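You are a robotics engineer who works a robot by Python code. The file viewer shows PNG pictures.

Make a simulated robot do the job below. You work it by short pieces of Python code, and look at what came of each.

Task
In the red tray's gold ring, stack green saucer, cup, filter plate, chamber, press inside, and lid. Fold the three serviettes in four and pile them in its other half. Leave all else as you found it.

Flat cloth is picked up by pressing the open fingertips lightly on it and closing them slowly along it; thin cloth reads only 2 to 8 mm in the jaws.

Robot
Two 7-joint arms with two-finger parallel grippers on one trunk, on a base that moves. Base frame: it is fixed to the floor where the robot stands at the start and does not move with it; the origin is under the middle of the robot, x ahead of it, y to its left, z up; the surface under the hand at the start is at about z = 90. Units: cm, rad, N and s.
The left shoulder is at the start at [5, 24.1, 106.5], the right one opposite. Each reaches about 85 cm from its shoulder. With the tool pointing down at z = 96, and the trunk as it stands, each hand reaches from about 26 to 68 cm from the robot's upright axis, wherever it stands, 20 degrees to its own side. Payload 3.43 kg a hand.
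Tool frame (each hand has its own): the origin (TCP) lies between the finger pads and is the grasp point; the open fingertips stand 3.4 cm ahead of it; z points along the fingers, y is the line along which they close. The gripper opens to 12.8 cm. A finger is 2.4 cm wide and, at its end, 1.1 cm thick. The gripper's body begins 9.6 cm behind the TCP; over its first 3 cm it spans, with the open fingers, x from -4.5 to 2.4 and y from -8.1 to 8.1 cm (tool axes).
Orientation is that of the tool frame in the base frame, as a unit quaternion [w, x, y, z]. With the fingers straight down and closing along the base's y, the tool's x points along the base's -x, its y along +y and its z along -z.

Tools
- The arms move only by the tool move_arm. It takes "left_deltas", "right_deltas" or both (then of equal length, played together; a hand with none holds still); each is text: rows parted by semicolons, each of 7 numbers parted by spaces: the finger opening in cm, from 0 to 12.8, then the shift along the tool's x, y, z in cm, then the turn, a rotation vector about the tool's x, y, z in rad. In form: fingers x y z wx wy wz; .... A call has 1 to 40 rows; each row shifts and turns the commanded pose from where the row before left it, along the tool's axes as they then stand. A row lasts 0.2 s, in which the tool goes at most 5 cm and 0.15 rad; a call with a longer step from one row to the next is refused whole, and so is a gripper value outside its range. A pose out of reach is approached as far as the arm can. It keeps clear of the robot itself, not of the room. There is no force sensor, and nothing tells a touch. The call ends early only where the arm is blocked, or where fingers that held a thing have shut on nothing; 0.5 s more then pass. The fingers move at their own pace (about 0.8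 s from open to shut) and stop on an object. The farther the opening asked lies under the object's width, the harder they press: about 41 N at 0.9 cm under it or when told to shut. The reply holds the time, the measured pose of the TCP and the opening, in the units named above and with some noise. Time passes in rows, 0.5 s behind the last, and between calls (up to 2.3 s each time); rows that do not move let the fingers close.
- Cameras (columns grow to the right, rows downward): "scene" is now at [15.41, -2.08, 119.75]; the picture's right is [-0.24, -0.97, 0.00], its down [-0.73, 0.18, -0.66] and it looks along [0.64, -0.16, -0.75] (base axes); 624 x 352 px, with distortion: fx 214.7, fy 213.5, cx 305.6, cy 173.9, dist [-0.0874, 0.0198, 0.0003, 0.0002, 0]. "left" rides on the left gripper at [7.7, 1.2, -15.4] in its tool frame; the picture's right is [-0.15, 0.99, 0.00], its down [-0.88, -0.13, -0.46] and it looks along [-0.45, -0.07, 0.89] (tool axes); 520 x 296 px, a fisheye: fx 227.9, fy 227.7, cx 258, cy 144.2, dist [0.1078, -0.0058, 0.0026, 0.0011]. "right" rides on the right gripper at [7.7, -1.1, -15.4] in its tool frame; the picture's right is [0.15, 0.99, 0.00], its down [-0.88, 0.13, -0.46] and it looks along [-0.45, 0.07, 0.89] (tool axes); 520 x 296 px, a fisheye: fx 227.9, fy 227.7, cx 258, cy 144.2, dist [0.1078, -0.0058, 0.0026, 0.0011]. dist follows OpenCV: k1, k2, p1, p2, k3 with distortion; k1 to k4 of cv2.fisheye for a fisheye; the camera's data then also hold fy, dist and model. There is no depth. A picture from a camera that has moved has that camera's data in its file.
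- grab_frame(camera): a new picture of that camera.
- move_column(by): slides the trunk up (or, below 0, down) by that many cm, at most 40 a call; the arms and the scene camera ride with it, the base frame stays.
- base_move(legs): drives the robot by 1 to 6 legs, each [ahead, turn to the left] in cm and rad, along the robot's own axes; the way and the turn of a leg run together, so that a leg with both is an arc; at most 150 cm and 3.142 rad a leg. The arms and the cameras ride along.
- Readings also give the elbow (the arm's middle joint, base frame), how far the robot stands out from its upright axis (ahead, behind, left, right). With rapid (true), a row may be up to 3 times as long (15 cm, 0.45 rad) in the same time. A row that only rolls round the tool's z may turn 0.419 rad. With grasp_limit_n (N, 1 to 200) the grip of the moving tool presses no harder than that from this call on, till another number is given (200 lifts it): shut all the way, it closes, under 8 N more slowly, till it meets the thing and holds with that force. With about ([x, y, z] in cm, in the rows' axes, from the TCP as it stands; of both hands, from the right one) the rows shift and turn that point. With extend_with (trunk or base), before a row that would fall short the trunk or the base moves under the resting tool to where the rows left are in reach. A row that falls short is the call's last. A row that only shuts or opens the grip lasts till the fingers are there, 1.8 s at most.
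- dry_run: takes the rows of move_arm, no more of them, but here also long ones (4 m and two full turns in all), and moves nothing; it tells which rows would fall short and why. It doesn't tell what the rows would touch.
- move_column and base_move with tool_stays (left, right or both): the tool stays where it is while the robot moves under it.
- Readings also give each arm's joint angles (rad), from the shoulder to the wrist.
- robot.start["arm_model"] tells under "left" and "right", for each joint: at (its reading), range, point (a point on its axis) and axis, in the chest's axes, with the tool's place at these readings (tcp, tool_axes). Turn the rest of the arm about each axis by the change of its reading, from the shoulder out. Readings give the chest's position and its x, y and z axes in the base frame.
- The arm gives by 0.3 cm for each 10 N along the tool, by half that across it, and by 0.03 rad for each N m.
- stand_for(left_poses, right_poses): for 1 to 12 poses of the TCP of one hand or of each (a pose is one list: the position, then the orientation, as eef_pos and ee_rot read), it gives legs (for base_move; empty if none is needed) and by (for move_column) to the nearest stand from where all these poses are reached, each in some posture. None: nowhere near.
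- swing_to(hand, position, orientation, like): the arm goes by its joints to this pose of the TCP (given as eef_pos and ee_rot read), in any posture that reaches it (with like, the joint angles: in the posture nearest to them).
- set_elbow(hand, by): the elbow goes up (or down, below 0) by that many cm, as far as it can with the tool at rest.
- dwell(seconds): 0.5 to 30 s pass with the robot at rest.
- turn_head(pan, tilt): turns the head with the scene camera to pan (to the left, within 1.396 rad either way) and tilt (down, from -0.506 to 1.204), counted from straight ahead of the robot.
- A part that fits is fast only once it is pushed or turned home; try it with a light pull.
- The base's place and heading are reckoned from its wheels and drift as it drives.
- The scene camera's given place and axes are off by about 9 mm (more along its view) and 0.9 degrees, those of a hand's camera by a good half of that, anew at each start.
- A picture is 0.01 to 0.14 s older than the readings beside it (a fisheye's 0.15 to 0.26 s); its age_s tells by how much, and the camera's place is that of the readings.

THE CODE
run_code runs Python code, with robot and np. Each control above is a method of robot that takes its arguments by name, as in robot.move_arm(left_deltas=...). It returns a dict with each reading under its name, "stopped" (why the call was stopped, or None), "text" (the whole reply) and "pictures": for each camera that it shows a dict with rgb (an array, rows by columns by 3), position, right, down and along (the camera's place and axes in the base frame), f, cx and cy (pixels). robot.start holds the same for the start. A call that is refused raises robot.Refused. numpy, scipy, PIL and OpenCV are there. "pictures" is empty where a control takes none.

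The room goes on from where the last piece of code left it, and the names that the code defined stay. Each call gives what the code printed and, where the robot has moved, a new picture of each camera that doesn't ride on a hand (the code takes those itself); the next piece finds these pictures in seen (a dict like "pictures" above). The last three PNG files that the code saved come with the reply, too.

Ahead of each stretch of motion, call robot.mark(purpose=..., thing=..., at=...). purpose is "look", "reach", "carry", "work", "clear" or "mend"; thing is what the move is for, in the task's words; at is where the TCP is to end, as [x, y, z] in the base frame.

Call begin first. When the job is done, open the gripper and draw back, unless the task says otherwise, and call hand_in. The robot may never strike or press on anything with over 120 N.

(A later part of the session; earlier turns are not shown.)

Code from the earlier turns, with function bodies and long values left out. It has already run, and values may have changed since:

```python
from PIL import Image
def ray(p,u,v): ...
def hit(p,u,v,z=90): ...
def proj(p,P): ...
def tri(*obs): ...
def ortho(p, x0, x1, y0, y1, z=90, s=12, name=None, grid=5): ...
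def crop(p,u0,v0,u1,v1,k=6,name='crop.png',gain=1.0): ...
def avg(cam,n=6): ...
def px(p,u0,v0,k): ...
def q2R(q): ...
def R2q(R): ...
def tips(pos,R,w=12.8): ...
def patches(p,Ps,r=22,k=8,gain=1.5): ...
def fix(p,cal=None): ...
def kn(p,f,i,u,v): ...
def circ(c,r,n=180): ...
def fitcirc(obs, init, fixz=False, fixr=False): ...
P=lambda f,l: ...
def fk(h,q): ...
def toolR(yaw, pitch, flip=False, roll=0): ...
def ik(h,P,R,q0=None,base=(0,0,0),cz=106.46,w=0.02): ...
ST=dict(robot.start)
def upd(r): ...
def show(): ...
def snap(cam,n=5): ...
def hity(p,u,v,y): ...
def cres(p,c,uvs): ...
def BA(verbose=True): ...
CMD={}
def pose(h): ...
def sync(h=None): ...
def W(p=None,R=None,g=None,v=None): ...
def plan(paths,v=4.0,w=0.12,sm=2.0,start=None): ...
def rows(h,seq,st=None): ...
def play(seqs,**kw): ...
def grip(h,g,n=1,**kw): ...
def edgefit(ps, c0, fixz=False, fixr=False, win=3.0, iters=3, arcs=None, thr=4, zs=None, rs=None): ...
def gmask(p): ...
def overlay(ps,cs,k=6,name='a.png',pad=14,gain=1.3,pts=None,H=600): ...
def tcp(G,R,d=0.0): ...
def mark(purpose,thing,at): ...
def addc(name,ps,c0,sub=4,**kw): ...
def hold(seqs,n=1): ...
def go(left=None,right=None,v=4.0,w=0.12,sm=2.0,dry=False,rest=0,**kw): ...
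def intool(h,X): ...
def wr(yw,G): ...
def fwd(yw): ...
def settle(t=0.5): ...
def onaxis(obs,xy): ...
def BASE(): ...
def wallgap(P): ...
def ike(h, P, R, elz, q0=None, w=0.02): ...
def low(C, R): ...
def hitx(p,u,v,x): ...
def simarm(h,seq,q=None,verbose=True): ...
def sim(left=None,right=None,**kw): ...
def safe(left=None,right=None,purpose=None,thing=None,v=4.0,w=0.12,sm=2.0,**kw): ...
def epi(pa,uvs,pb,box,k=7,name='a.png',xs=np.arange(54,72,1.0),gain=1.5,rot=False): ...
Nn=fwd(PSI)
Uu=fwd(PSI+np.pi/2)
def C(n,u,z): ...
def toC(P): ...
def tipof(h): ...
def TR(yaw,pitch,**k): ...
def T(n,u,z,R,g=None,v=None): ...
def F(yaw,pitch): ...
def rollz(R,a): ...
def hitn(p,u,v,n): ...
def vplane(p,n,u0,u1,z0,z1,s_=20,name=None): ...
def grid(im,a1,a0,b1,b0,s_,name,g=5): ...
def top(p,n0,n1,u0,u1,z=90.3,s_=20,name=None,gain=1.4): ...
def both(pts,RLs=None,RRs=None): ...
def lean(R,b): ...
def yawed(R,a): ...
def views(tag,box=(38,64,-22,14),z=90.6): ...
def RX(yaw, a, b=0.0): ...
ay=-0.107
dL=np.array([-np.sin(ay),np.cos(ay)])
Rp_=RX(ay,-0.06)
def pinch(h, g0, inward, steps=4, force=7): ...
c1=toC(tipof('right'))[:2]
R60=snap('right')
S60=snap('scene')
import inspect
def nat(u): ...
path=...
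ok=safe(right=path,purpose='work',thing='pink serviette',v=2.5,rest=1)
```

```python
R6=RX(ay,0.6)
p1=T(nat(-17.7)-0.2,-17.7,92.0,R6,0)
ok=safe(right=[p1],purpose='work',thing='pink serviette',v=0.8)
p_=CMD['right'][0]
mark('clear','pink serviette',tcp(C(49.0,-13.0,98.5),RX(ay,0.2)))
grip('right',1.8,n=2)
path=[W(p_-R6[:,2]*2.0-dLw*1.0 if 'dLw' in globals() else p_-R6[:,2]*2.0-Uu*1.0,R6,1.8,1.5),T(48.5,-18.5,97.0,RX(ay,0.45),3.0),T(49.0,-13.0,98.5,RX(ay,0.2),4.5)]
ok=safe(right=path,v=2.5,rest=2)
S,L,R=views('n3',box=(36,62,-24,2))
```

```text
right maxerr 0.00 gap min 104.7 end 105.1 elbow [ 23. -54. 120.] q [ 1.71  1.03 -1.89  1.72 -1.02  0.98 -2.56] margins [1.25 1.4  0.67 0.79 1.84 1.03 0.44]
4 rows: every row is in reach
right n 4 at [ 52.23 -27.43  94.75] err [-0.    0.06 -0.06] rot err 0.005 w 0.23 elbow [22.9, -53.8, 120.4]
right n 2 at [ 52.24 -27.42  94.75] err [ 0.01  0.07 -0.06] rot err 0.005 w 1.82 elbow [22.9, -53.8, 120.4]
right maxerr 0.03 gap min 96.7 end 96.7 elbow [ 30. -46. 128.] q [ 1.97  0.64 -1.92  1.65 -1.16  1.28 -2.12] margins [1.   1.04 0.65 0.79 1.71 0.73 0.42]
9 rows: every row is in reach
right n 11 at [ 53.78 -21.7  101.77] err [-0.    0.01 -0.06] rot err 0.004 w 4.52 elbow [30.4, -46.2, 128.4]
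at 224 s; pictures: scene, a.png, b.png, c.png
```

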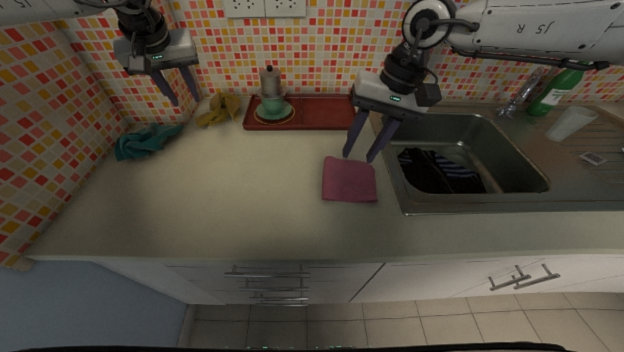

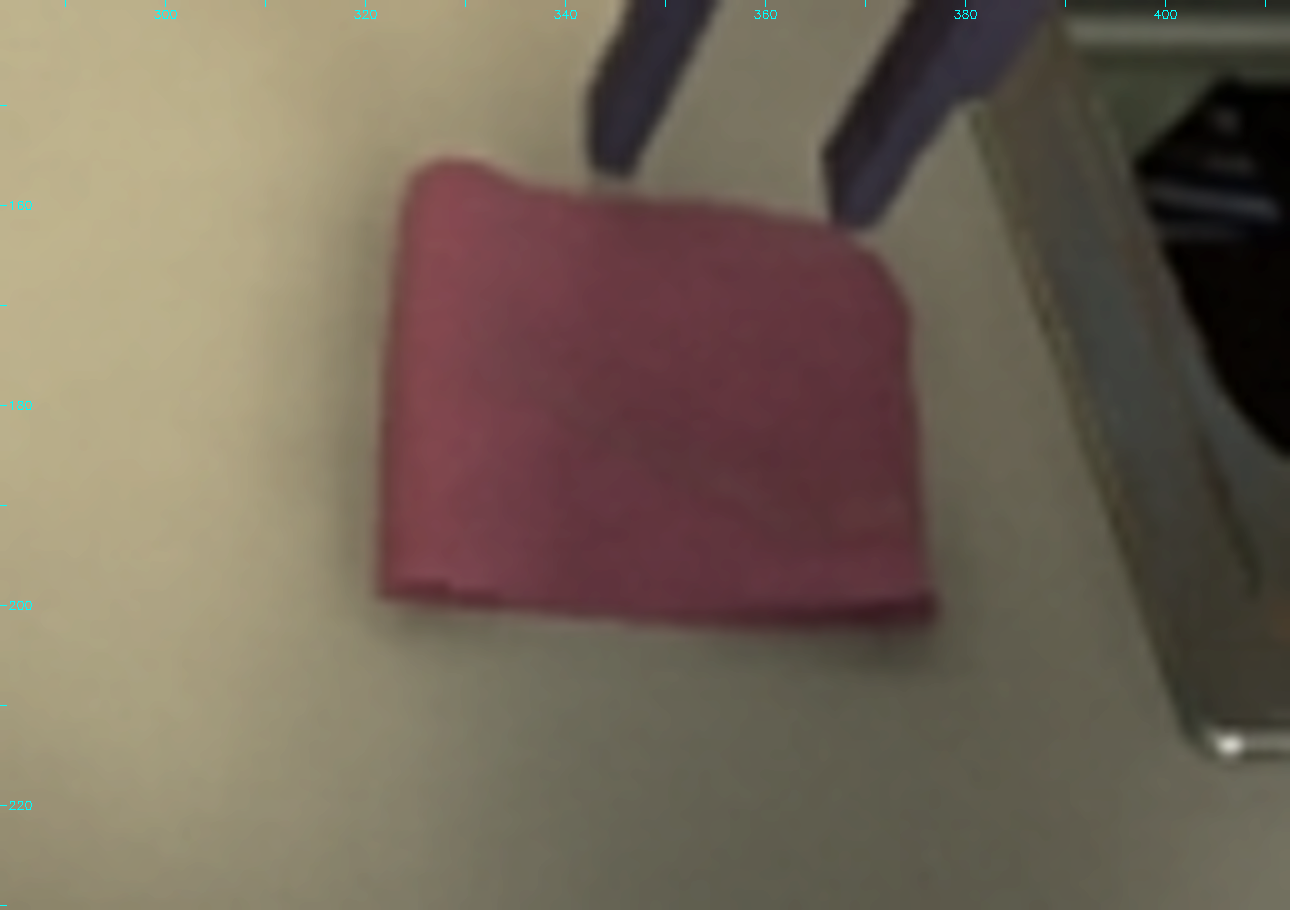

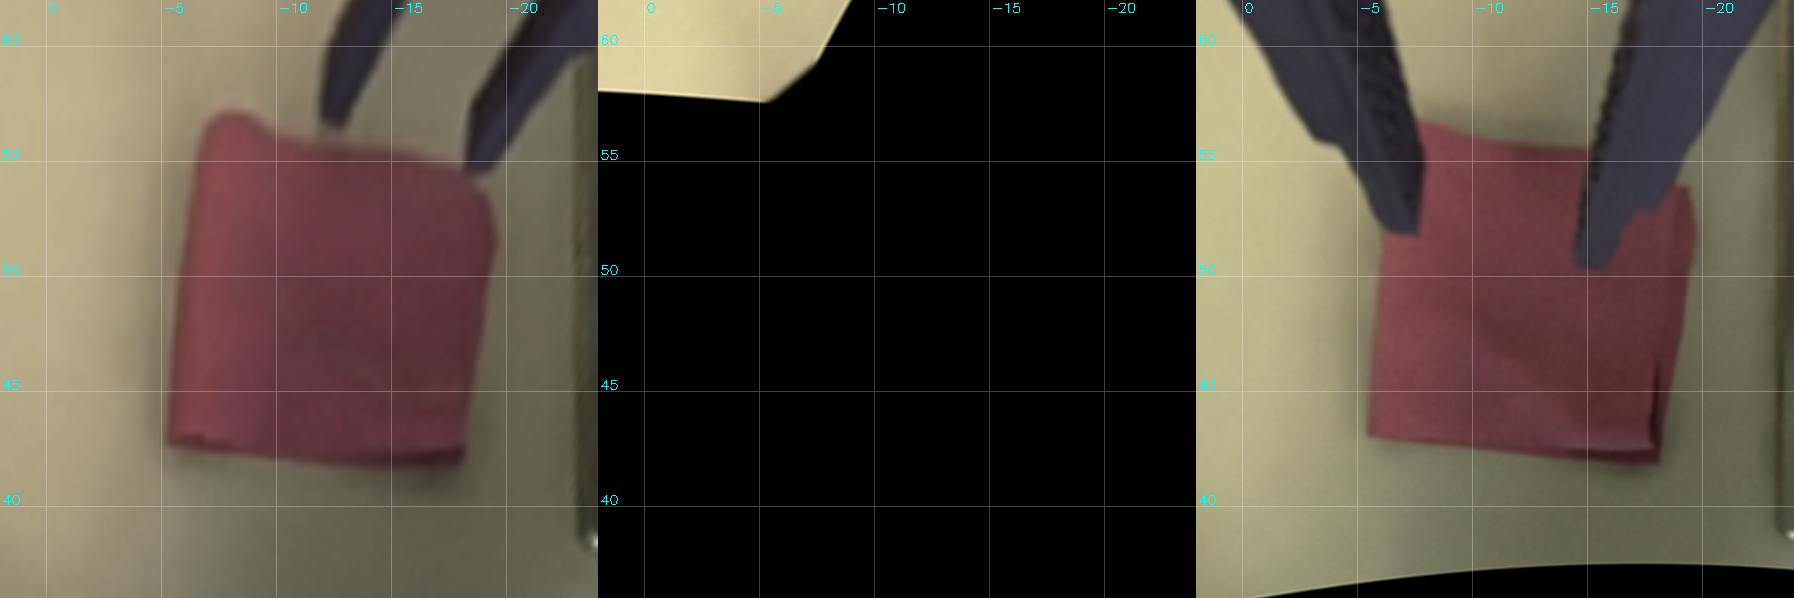

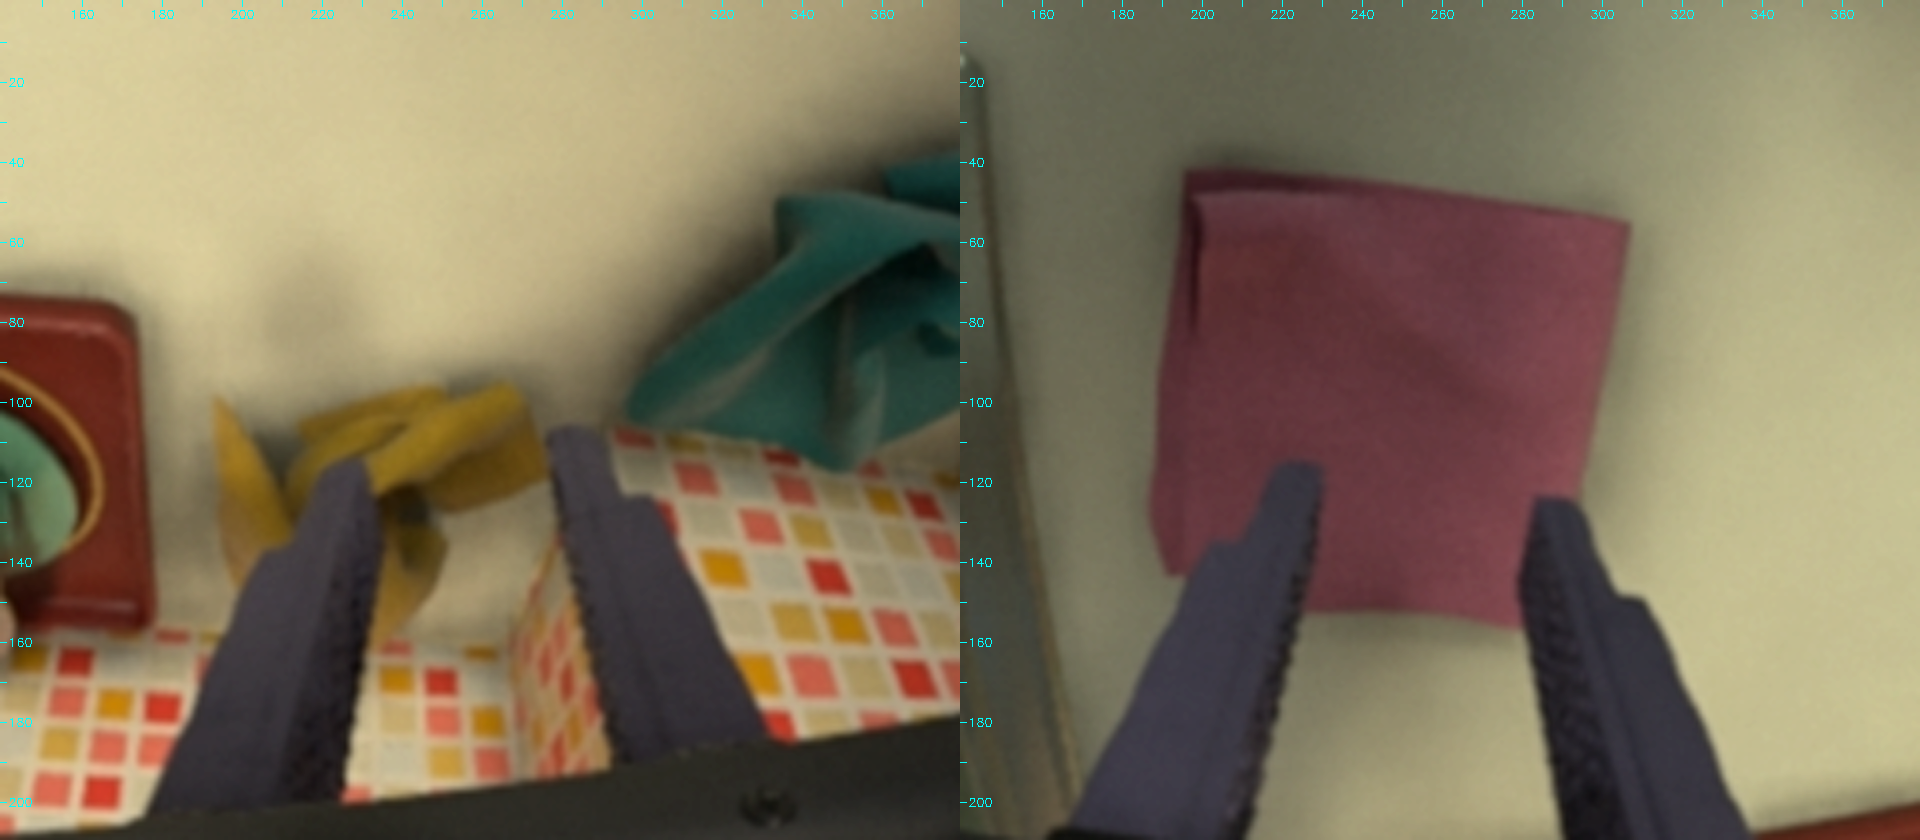

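```python
Rk=RX(ay,0.0)
# crease position by two views
for uv in [(307,55.5),(196,42.5)]:
    print(uv,[toC(hit(R,uv,z)).round(2) for z in (90.3,91.0)])
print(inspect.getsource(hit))
print([toC(hit(S,uv,91)).round(2) for uv in [(321.2,198),(322.2,178),(323.8,160)]])
```

```text
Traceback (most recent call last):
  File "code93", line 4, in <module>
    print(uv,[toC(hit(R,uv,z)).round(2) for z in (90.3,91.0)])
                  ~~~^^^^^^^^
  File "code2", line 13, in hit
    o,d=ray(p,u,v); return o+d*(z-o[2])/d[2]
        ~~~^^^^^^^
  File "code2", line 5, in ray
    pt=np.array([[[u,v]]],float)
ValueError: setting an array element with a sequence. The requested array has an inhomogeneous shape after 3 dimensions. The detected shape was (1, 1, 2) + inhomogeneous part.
at 224 s; pictures: none, as the robot has not moved
```

```python
for uv in [(307,55.5),(302,88),(295,122),(196,42.5)]:
    print(uv,[toC(hit(R,*uv,z)).round(2) for z in (90.3,91.0)])
print([toC(hit(S,*uv,91)).round(2) for uv in [(321.2,198),(322.2,178),(323.8,160)]])
print({k:(v if not isinstance(v,(dict,str)) else '..') for k,v in ST.items()})
```

```text
(307, 55.5) [array([43.12, -5.32, 90.3 ]), array([43.04, -5.63, 91.  ])]
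(302, 88) [array([47.14, -5.5 , 90.3 ]), array([46.96, -5.8 , 91.  ])]
(295, 122) [array([51.75, -5.9 , 90.3 ]), array([51.44, -6.2 , 91.  ])]
(196, 42.5) [array([ 41.92, -18.09,  90.3 ]), array([ 41.88, -18.05,  91.  ])]
[array([42.76, -5.15, 91.  ]), array([48.76, -5.74, 91.  ]), array([55.02, -6.55, 91.  ])]
{'stopped': None, 'text': '..', 'time': 224.0, 'left_eef_pos': [71.75, 17.41, 107.95], 'left_ee_rot': [0.221, -0.106, 0.969, 0.025], 'left_width': 3.99, 'left_joint angles': [1.977, 0.698, -1.848, 1.464, -1.663, 1.389, -2.03], 'left_elbow': [40.8, 36.7, 127.9], 'right_eef_pos': [53.78, -21.7, 101.77], 'right_ee_rot': [0.011, 0.121, 0.988, 0.1], 'right_width': 4.52, 'right_joint angles': [1.986, 0.634, -1.944, 1.649, -1.138, 1.262, -2.129], 'right_elbow': [30.4, -46.2, 128.4], 'trunk travel left (down, up)': [-35.6, 4.5], 'robot x, y, heading': [7.01, -1.81, -0.134], 'stands out': [65.0, 28.0, 50.0, 48.0], 'chest position': [7.12, -1.63, 118.51], 'chest axes': [[0.9907, -0.1362, 0.0], [0.1362, 0.9907, 0.0], [0.0, 0.0, 1.0]], 'head pan, tilt': [0.0, 0.85], 'pictures': '..', 'arm_model': '..', 'stopped in leg 2': '..', "left joints allow a turn about the tool's z of": [0.873, -5.061], "right joints allow a turn about the tool's z of": [5.411, -0.873]}
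at 224 s; pictures: none, as the robot has not moved
```

```python
Rk=RX(ay,0.0)
ok=safe(right=[T(49.2,-7.0,94.5,Rk,4.0),T(49.2,-7.0,90.12,Rk,4.0,1.6)],purpose='reach',thing='pink serviette',v=3.0,rest=1)
R1=snap('right',2)
dLw=0.107*Nn+0.994*Uu
if ok:
    pinch('right',4.0,-dLw,steps=4,force=15)
R2=snap('right',4);S=snap('scene',6)
Image.fromarray(np.hstack([crop(p,140,0,380,210,4,None,1.4) for p in (R1,R2)])).save('c.png')
_=crop(S,300,135,400,215,10,'a.png',1.4)
```

```text
right maxerr 0.02 gap min 86.7 end 86.7 elbow [ 37. -37. 127.] q [ 1.87  0.29 -2.04  1.5  -1.24  1.23 -1.95] margins [0.98 0.69 0.53 0.87 1.62 0.72 0.89]
8 rows: every row is in reach
right n 9 at [ 54.94 -15.09  93.61] err [-0.    0.04  0.09] rot err 0.003 w 3.91 elbow [36.8, -37.0, 126.6]
right n 8 at [ 54.56 -16.74  93.65] err [0.03 0.09 0.13] rot err 0.005 w 0.87 elbow [36.1, -38.6, 126.7]
at 228 s; pictures: scene, c.png, a.png
```

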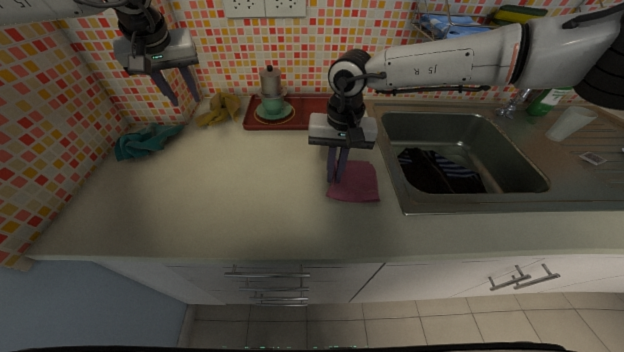

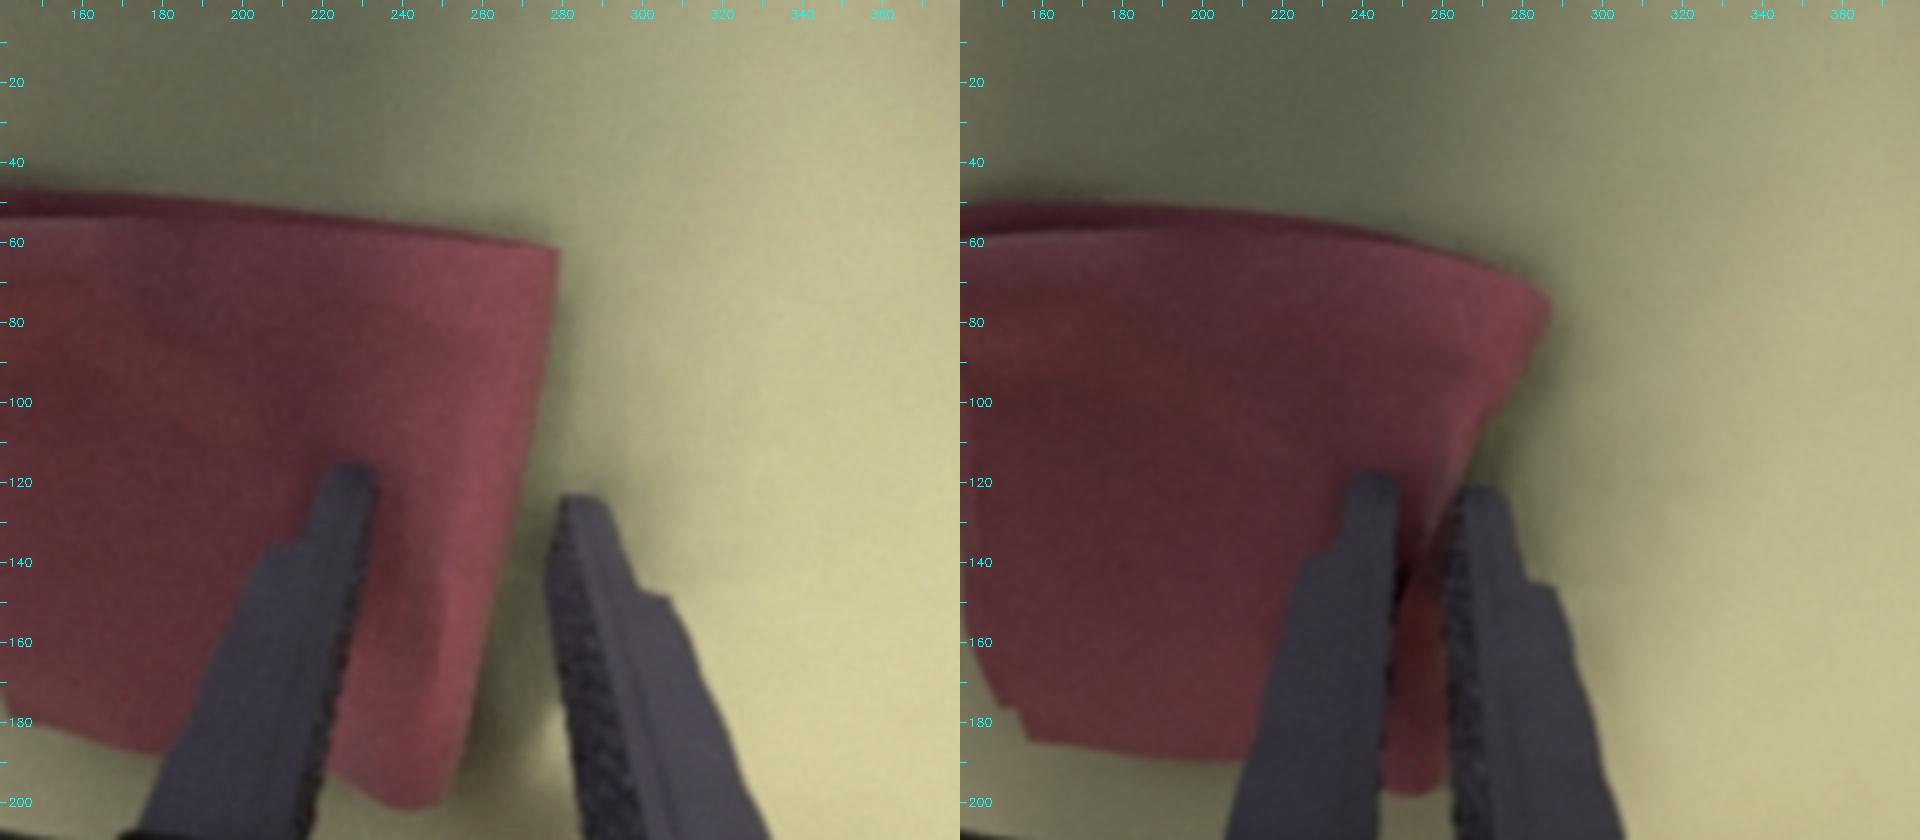

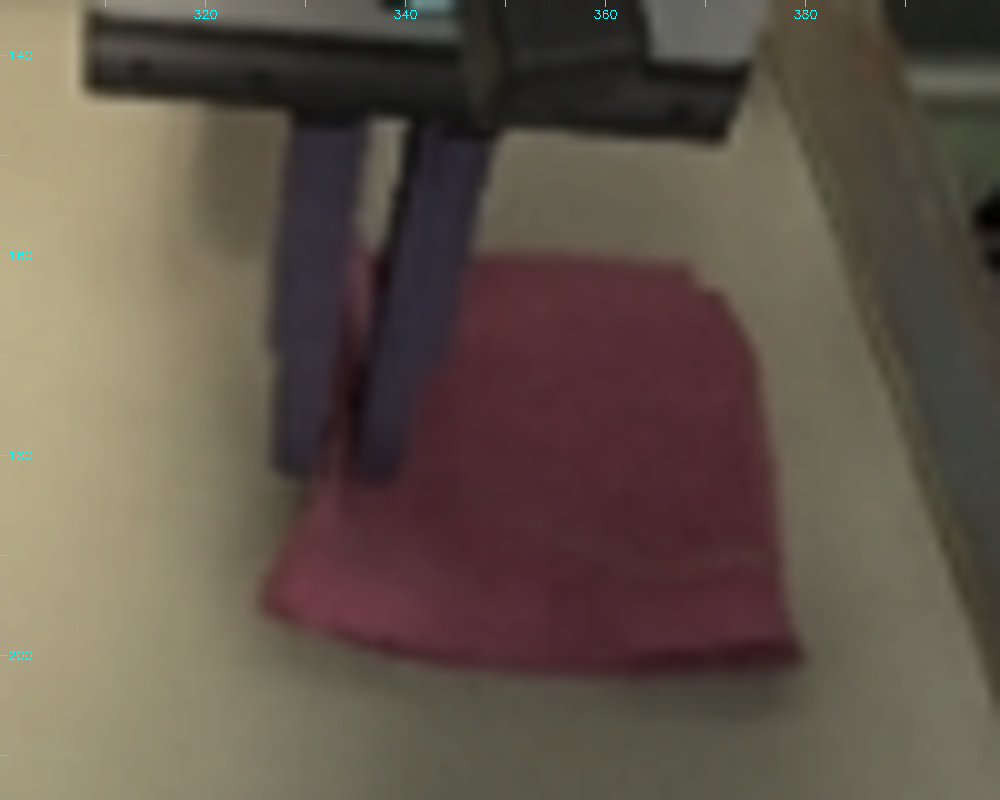

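```python
def RL_(b,y=0.0): return yawed(lean(TR(-np.pi/2,0),b),y)
full=[T(49.3,-9.6,94.5,Rk,0,2.0),T(52,-11.5,101,lean(TR(-0.4,0),0.1),0),T(66,-10.5,105,lean(TR(-1.2,0),0.6),0),T(76,-9.3,105,RL_(0.95),0),T(83,-9.3,102,RL_(1.05),0),T(80,-9.3,96,RL_(0.98),0),T(76,-9.3,92.3,RL_(0.85),0)]
print(sim(right=full)); go(right=full,dry=True)
```

```text
right maxerr 0.02 gap min 80.9 end 82.4 elbow [ 39. -33. 124.] q [ 1.78  0.14 -2.3   1.14 -2.06  0.67 -0.08] margins [0.83 0.49 0.27 0.95 0.74 0.68 1.02]
True
24 rows: every row is in reach
at 228 s; pictures: scene
```

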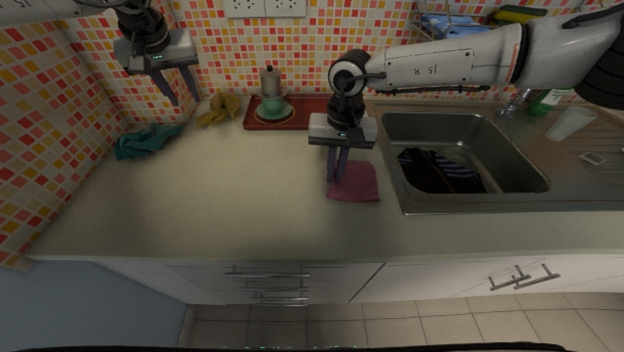

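```python
mark('carry','pink serviette',tcp(C(76,-9.3,92.3),RL_(0.85)))
r=go(right=[T(49.3,-9.6,94.0,Rk,0,1.5)],grasp_limit_n=25)
R1=snap('right',2);S1=snap('scene',4)
print(ST['right_width'])
Image.fromarray(np.hstack([crop(R1,140,0,380,210,4,None,1.4),crop(S1,290,110,400,215,8,None,1.4)])).save('c.png')
```

```text
right n 5 at [ 54.69 -17.76  97.36] err [-0.01 -0.04 -0.04] rot err 0.004 w 0.3 elbow [35.2, -39.4, 128.2]
0.3
at 230 s; pictures: scene, c.png
```

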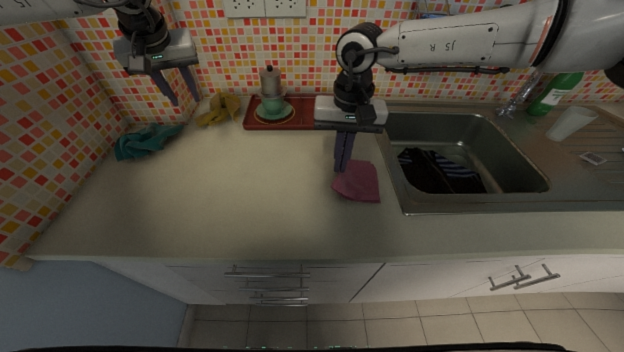

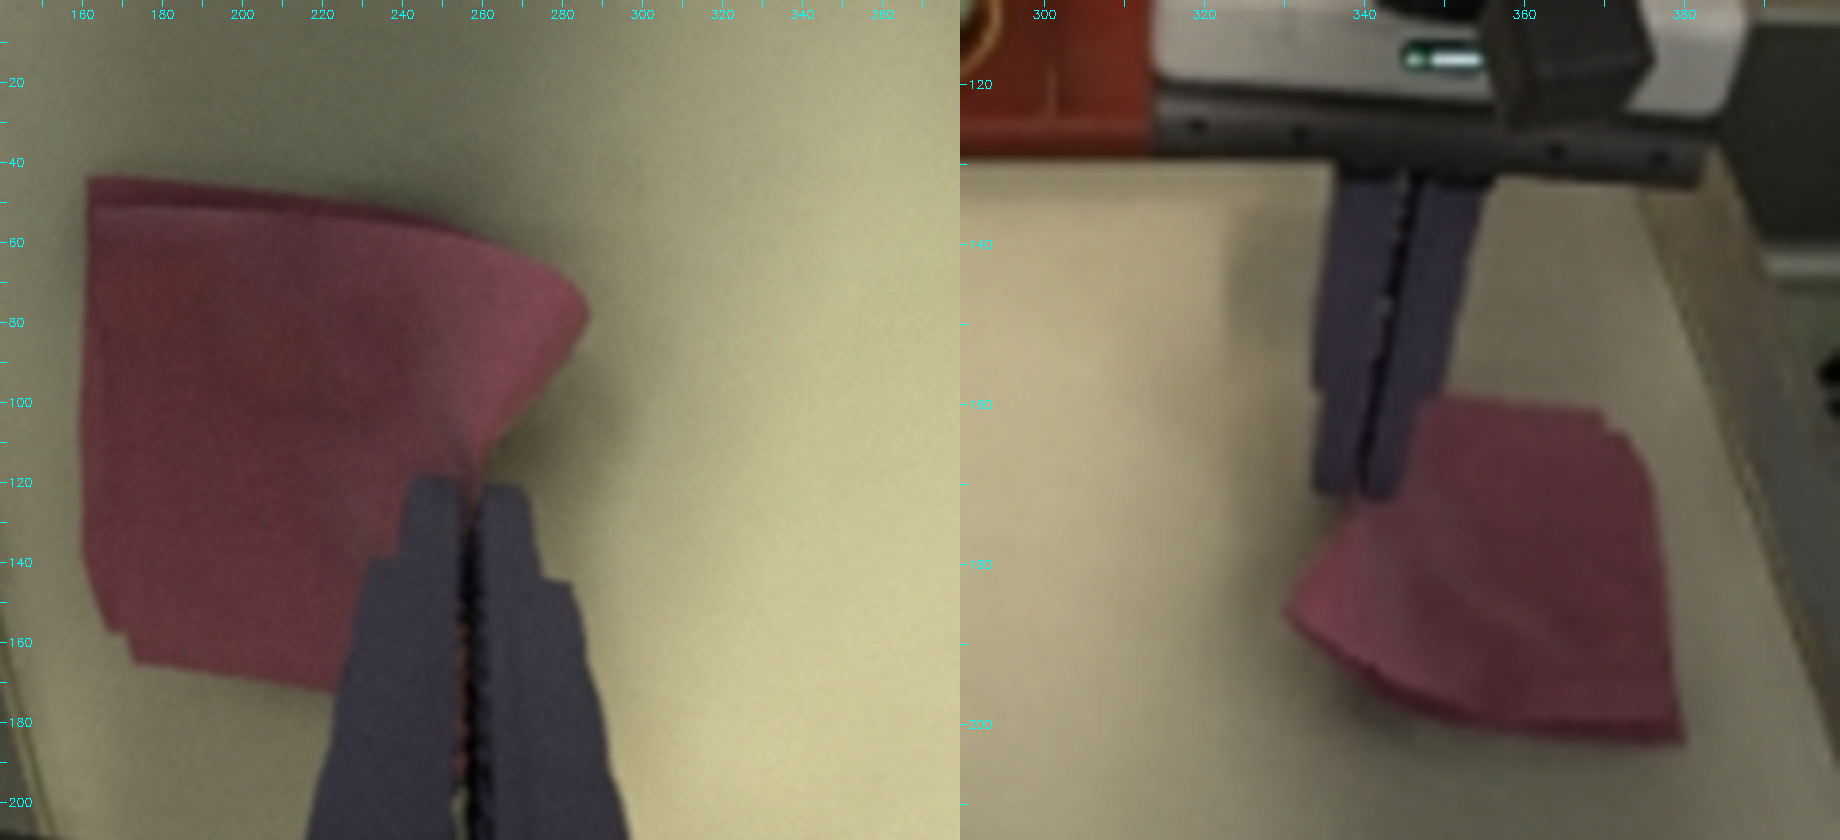

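```python
path=[T(51,-11.8,101,lean(TR(-0.3,0),0.08),0),T(64,-10.5,105,lean(TR(-1.1,0),0.55),0),T(77,-9.3,105,RL_(0.97),0)]
ok=safe(right=path,v=3.2,rest=3)
S=snap('scene',6);R=snap('right',4);L=snap('left',4)
Image.fromarray(np.hstack([crop(R,140,0,380,210,4,None,1.4),crop(S,270,35,390,140,8,None,1.4)])).save('c.png')
_=crop(L,0,0,260,296,3,'a.png',1.4)
```

```text
right maxerr 0.02 gap min 84.2 end 84.2 elbow [ 37. -35. 129.] q [ 1.98  0.2  -2.22  1.24 -2.04  0.75 -0.13] margins [0.83 0.6  0.35 0.97 0.83 0.66 1.02]
18 rows: every row is in reach
right n 21 at [ 79.4  -20.8  106.74] err [-0.01 -0.05 -0.18] rot err 0.004 w 0.3 elbow [36.8, -35.1, 128.8]
at 235 s; pictures: scene, c.png, a.png
```

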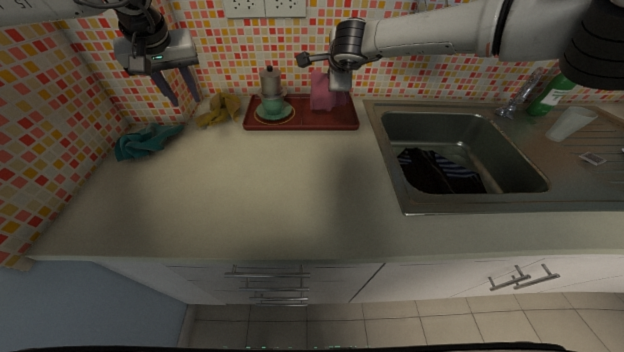

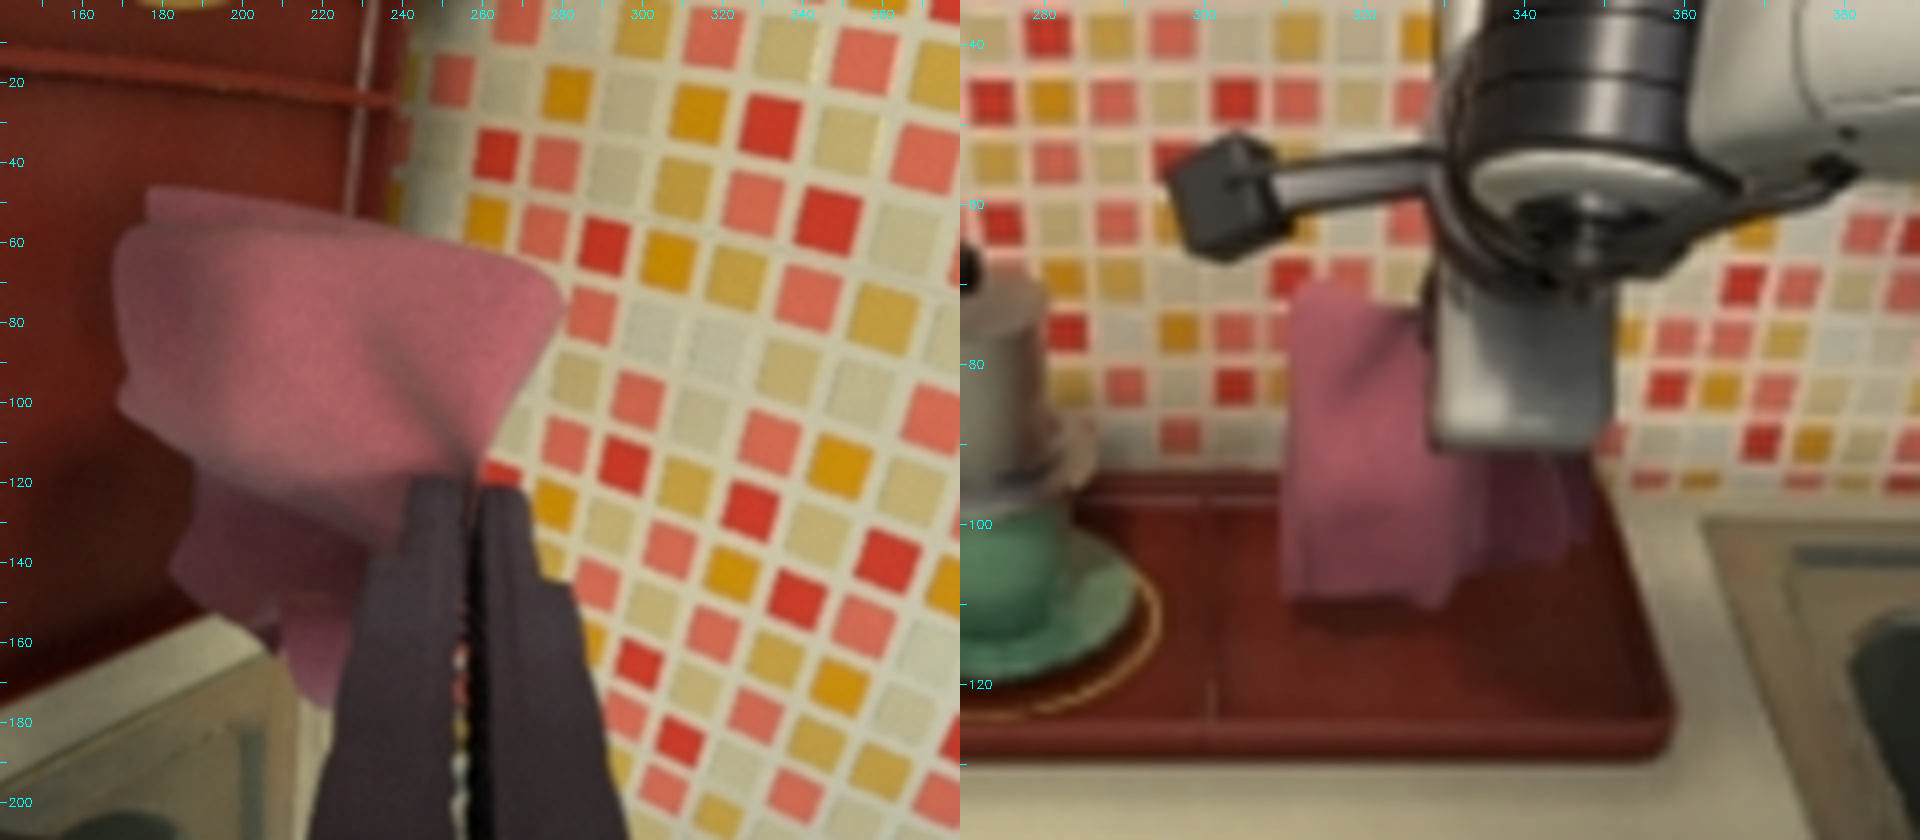

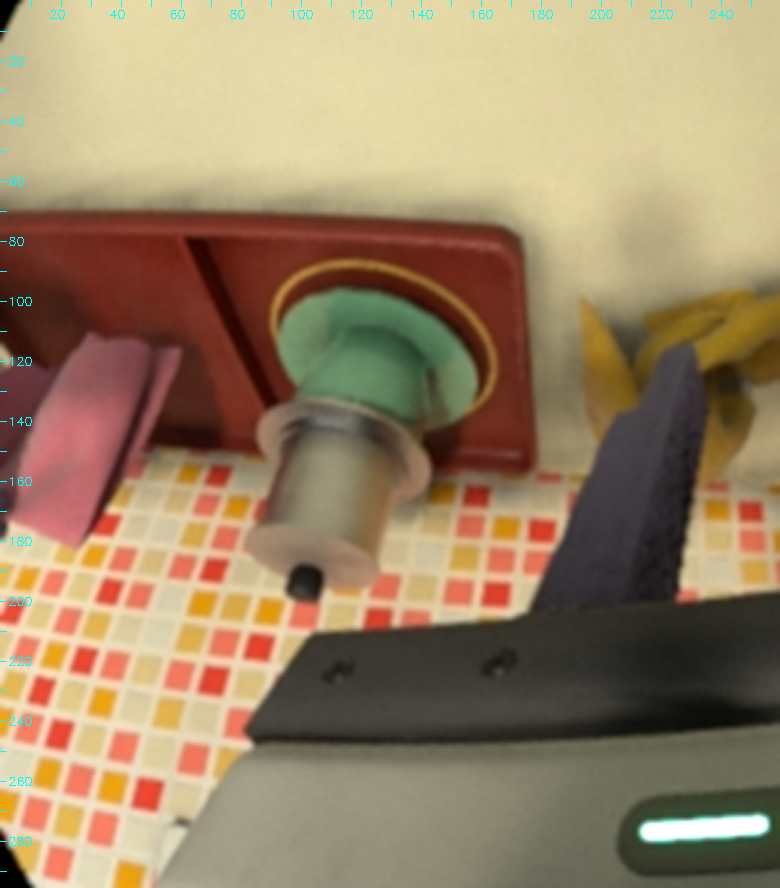

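```python
def tc(*a):
    r=tri(*a);return r
for obs in [[(R,177,46),(L,60,115),(S,310.5,109)],[(R,169,101),(S,329,110.5),(L,30,111)],[(R,182,143),(S,345,104)],[(R,280,77),(S,312,71),(L,26,182)],[(R,222,176),(S,348,102)]]:
    r=tri(obs) if tri.__code__.co_argcount==1 else tri(*obs)
    print(toC(r[0] if isinstance(r,tuple) else r).round(1), r[1] if isinstance(r,tuple) else '')
```

```text
[77.9 -3.5 92.2] [0.07, 0.07, 0.06]
[77.  -9.7 92.3] [0.11, 0.06, 0.07]
[ 77.1 -14.7  94.7] [0.08, 0.08]
[ 78.3  -4.  105.3] [0.38, 0.45, 0.15]
[ 76.7 -16.   98.5] [2.57, 2.57]
at 235 s; pictures: none, as the robot has not moved
```

```python
path=[T(85.6,-9.2,105.0,RL_(1.15),0),T(85.2,-9.2,103.0,RL_(1.12),0,1.5),T(81.0,-9.2,98.5,RL_(0.98),0,2.2),T(76.5,-9.2,94.8,RL_(0.82),0,2.2),T(74.0,-9.2,92.8,RL_(0.72),0,1.8)]
ok=safe(right=path,v=2.5,sm=1.5,rest=2)
S=snap('scene',6);R=snap('right',4);L=snap('left',4)
Image.fromarray(np.hstack([crop(R,140,0,380,210,4,None,1.4),crop(S,270,55,390,160,8,None,1.4)])).save('c.png')
_=crop(L,0,40,180,200,5,'a.png',1.4)
```

```text
right maxerr 0.02 gap min 79.5 end 83.5 elbow [ 38. -34. 124.] q [ 1.78  0.18 -2.16  1.14 -1.86  0.78 -0.34] margins [1.03 0.45 0.37 0.75 0.66 1.23 2.67]
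13 rows: every row is in reach
right n 15 at [ 76.95 -20.39  95.22] err [-0.06 -0.07 -0.14] rot err 0.006 w 0.3 elbow [38.4, -34.8, 122.6]
at 238 s; pictures: scene, c.png, a.png
```

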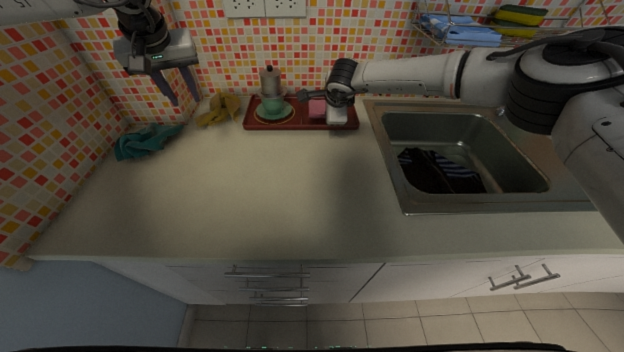

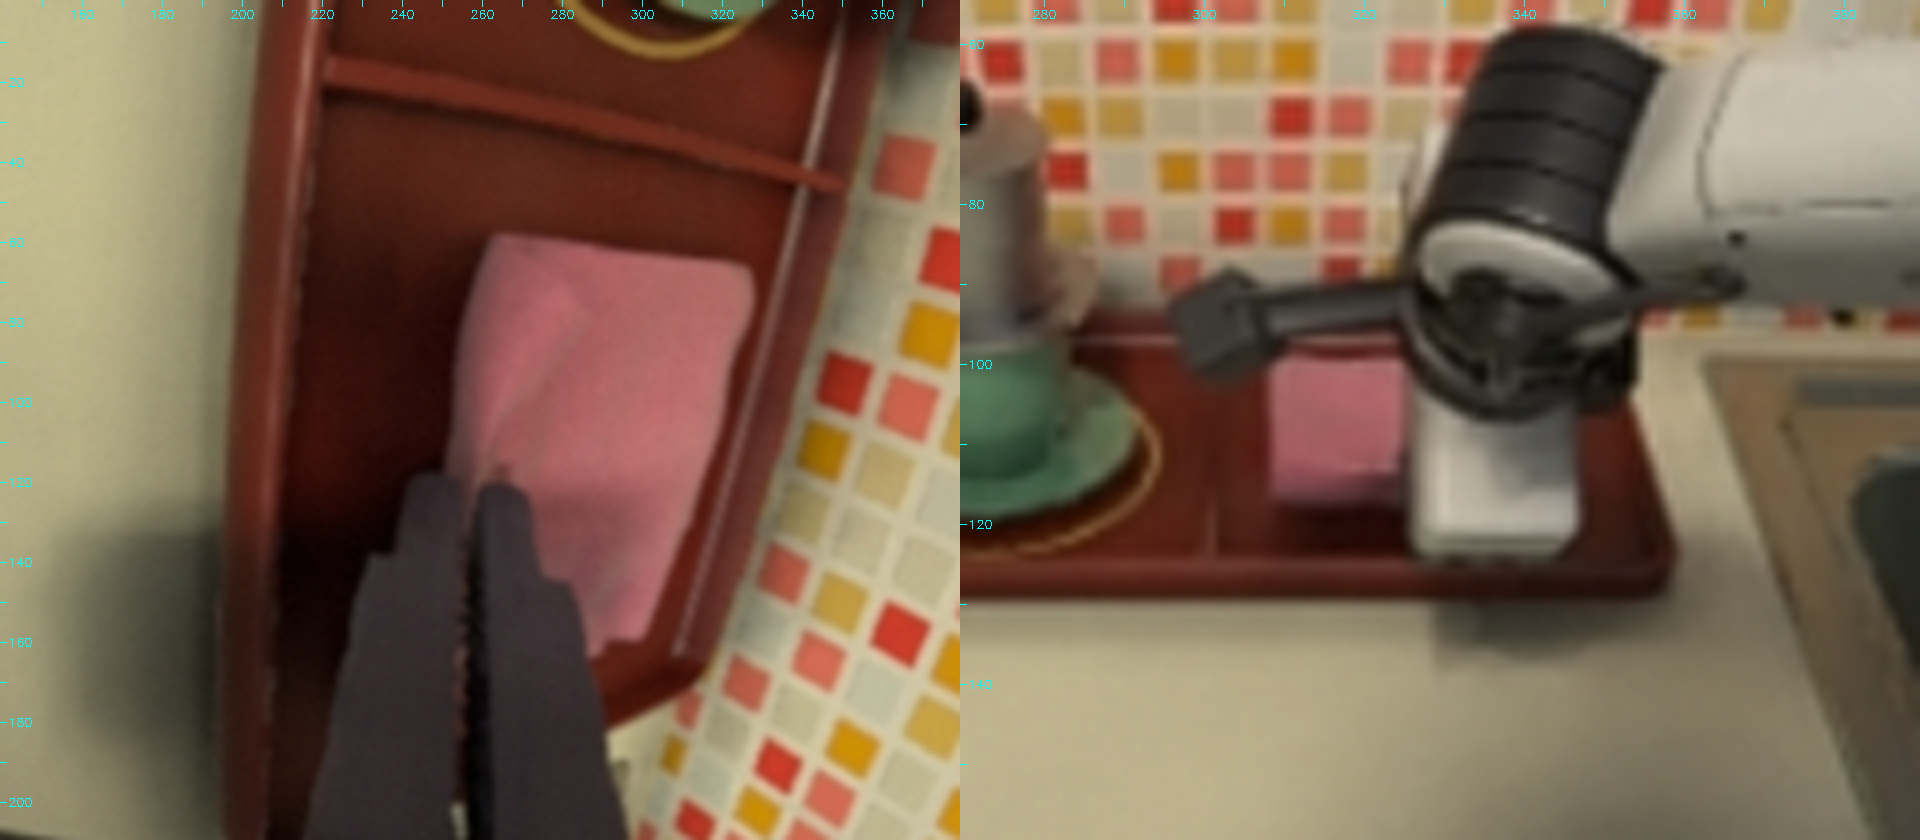

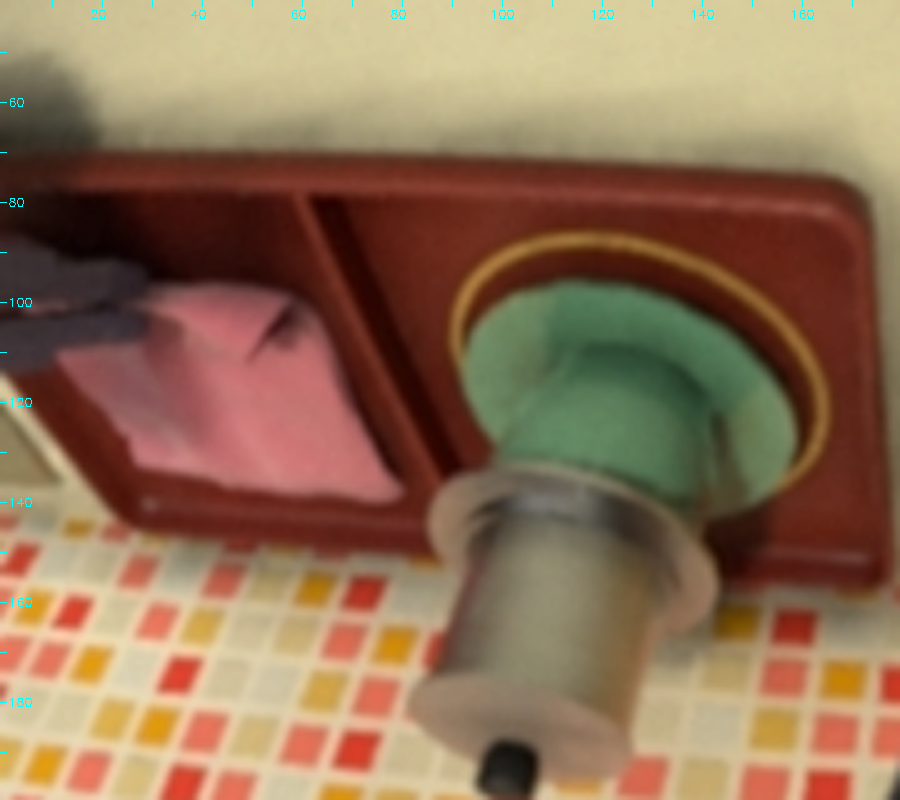

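```python
Image.fromarray(np.hstack([top(p,66,92,-22,4,91.0,24) for p in (S,L,R)])).save('b.png')
for obs in [[(R,264,58),(L,59,99),(S,308.5,116)],[(R,327,67),(L,80,137),(S,308,99.5)],[(R,300,159),(L,27,132)]]:
    r=tri(*obs);print(toC(r[0]).round(1),r[1])
```

```text
[74.9 -2.9 91.3] [0.11, 0.09, 0.13]
[85.7 -3.1 91. ] [0.29, 0.16, 0.3]
[ 85.1 -16.2  90.9] [0.06, 0.06]
at 238 s; pictures: b.png
```

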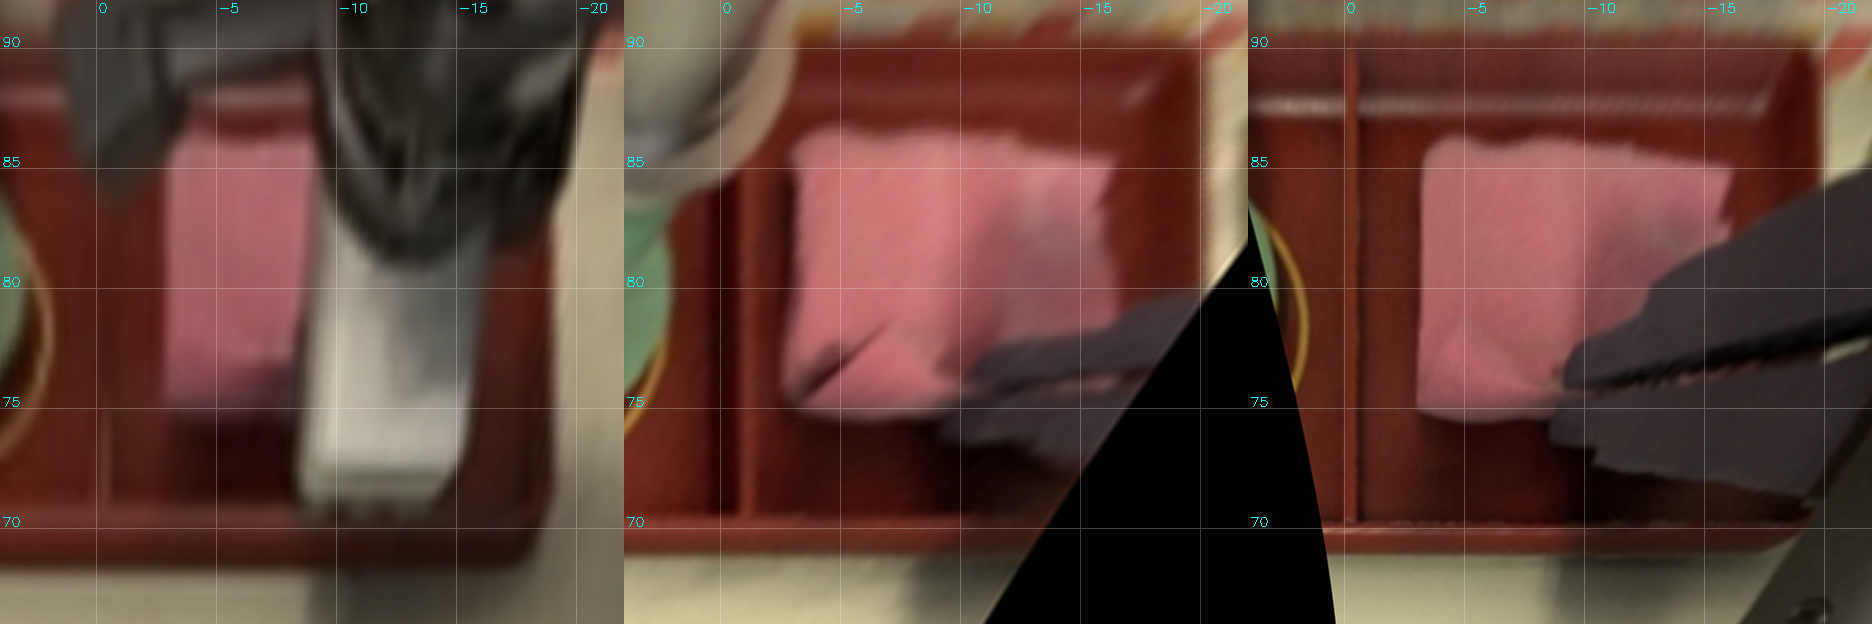

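```python
ok=safe(right=[T(72.7,-9.3,92.9,RL_(0.58),0,0.8)],v=1.0,sm=1.5,rest=1)
R=snap('right',4);L=snap('left',4)
Image.fromarray(np.hstack([top(p,66,92,-22,4,91.0,24) for p in (L,R)])).save('b.png')
Image.fromarray(np.hstack([crop(R,180,20,380,200,4,None,1.4),crop(L,0,60,120,150,8,None,1.4)])).save('c.png')
```

```text
right maxerr 0.00 gap min 83.5 end 83.5 elbow [ 39. -34. 123.] q [ 1.74  0.18 -2.02  1.03 -1.7   0.92 -0.58] margins [1.23 0.59 0.49 1.   1.   1.08 2.42]
3 rows: every row is in reach
right n 4 at [ 76.05 -20.43  95.62] err [-0.03 -0.13 -0.12] rot err 0.005 w 0.3 elbow [38.6, -34.1, 122.5]
at 239 s; pictures: scene, b.png, c.png
```

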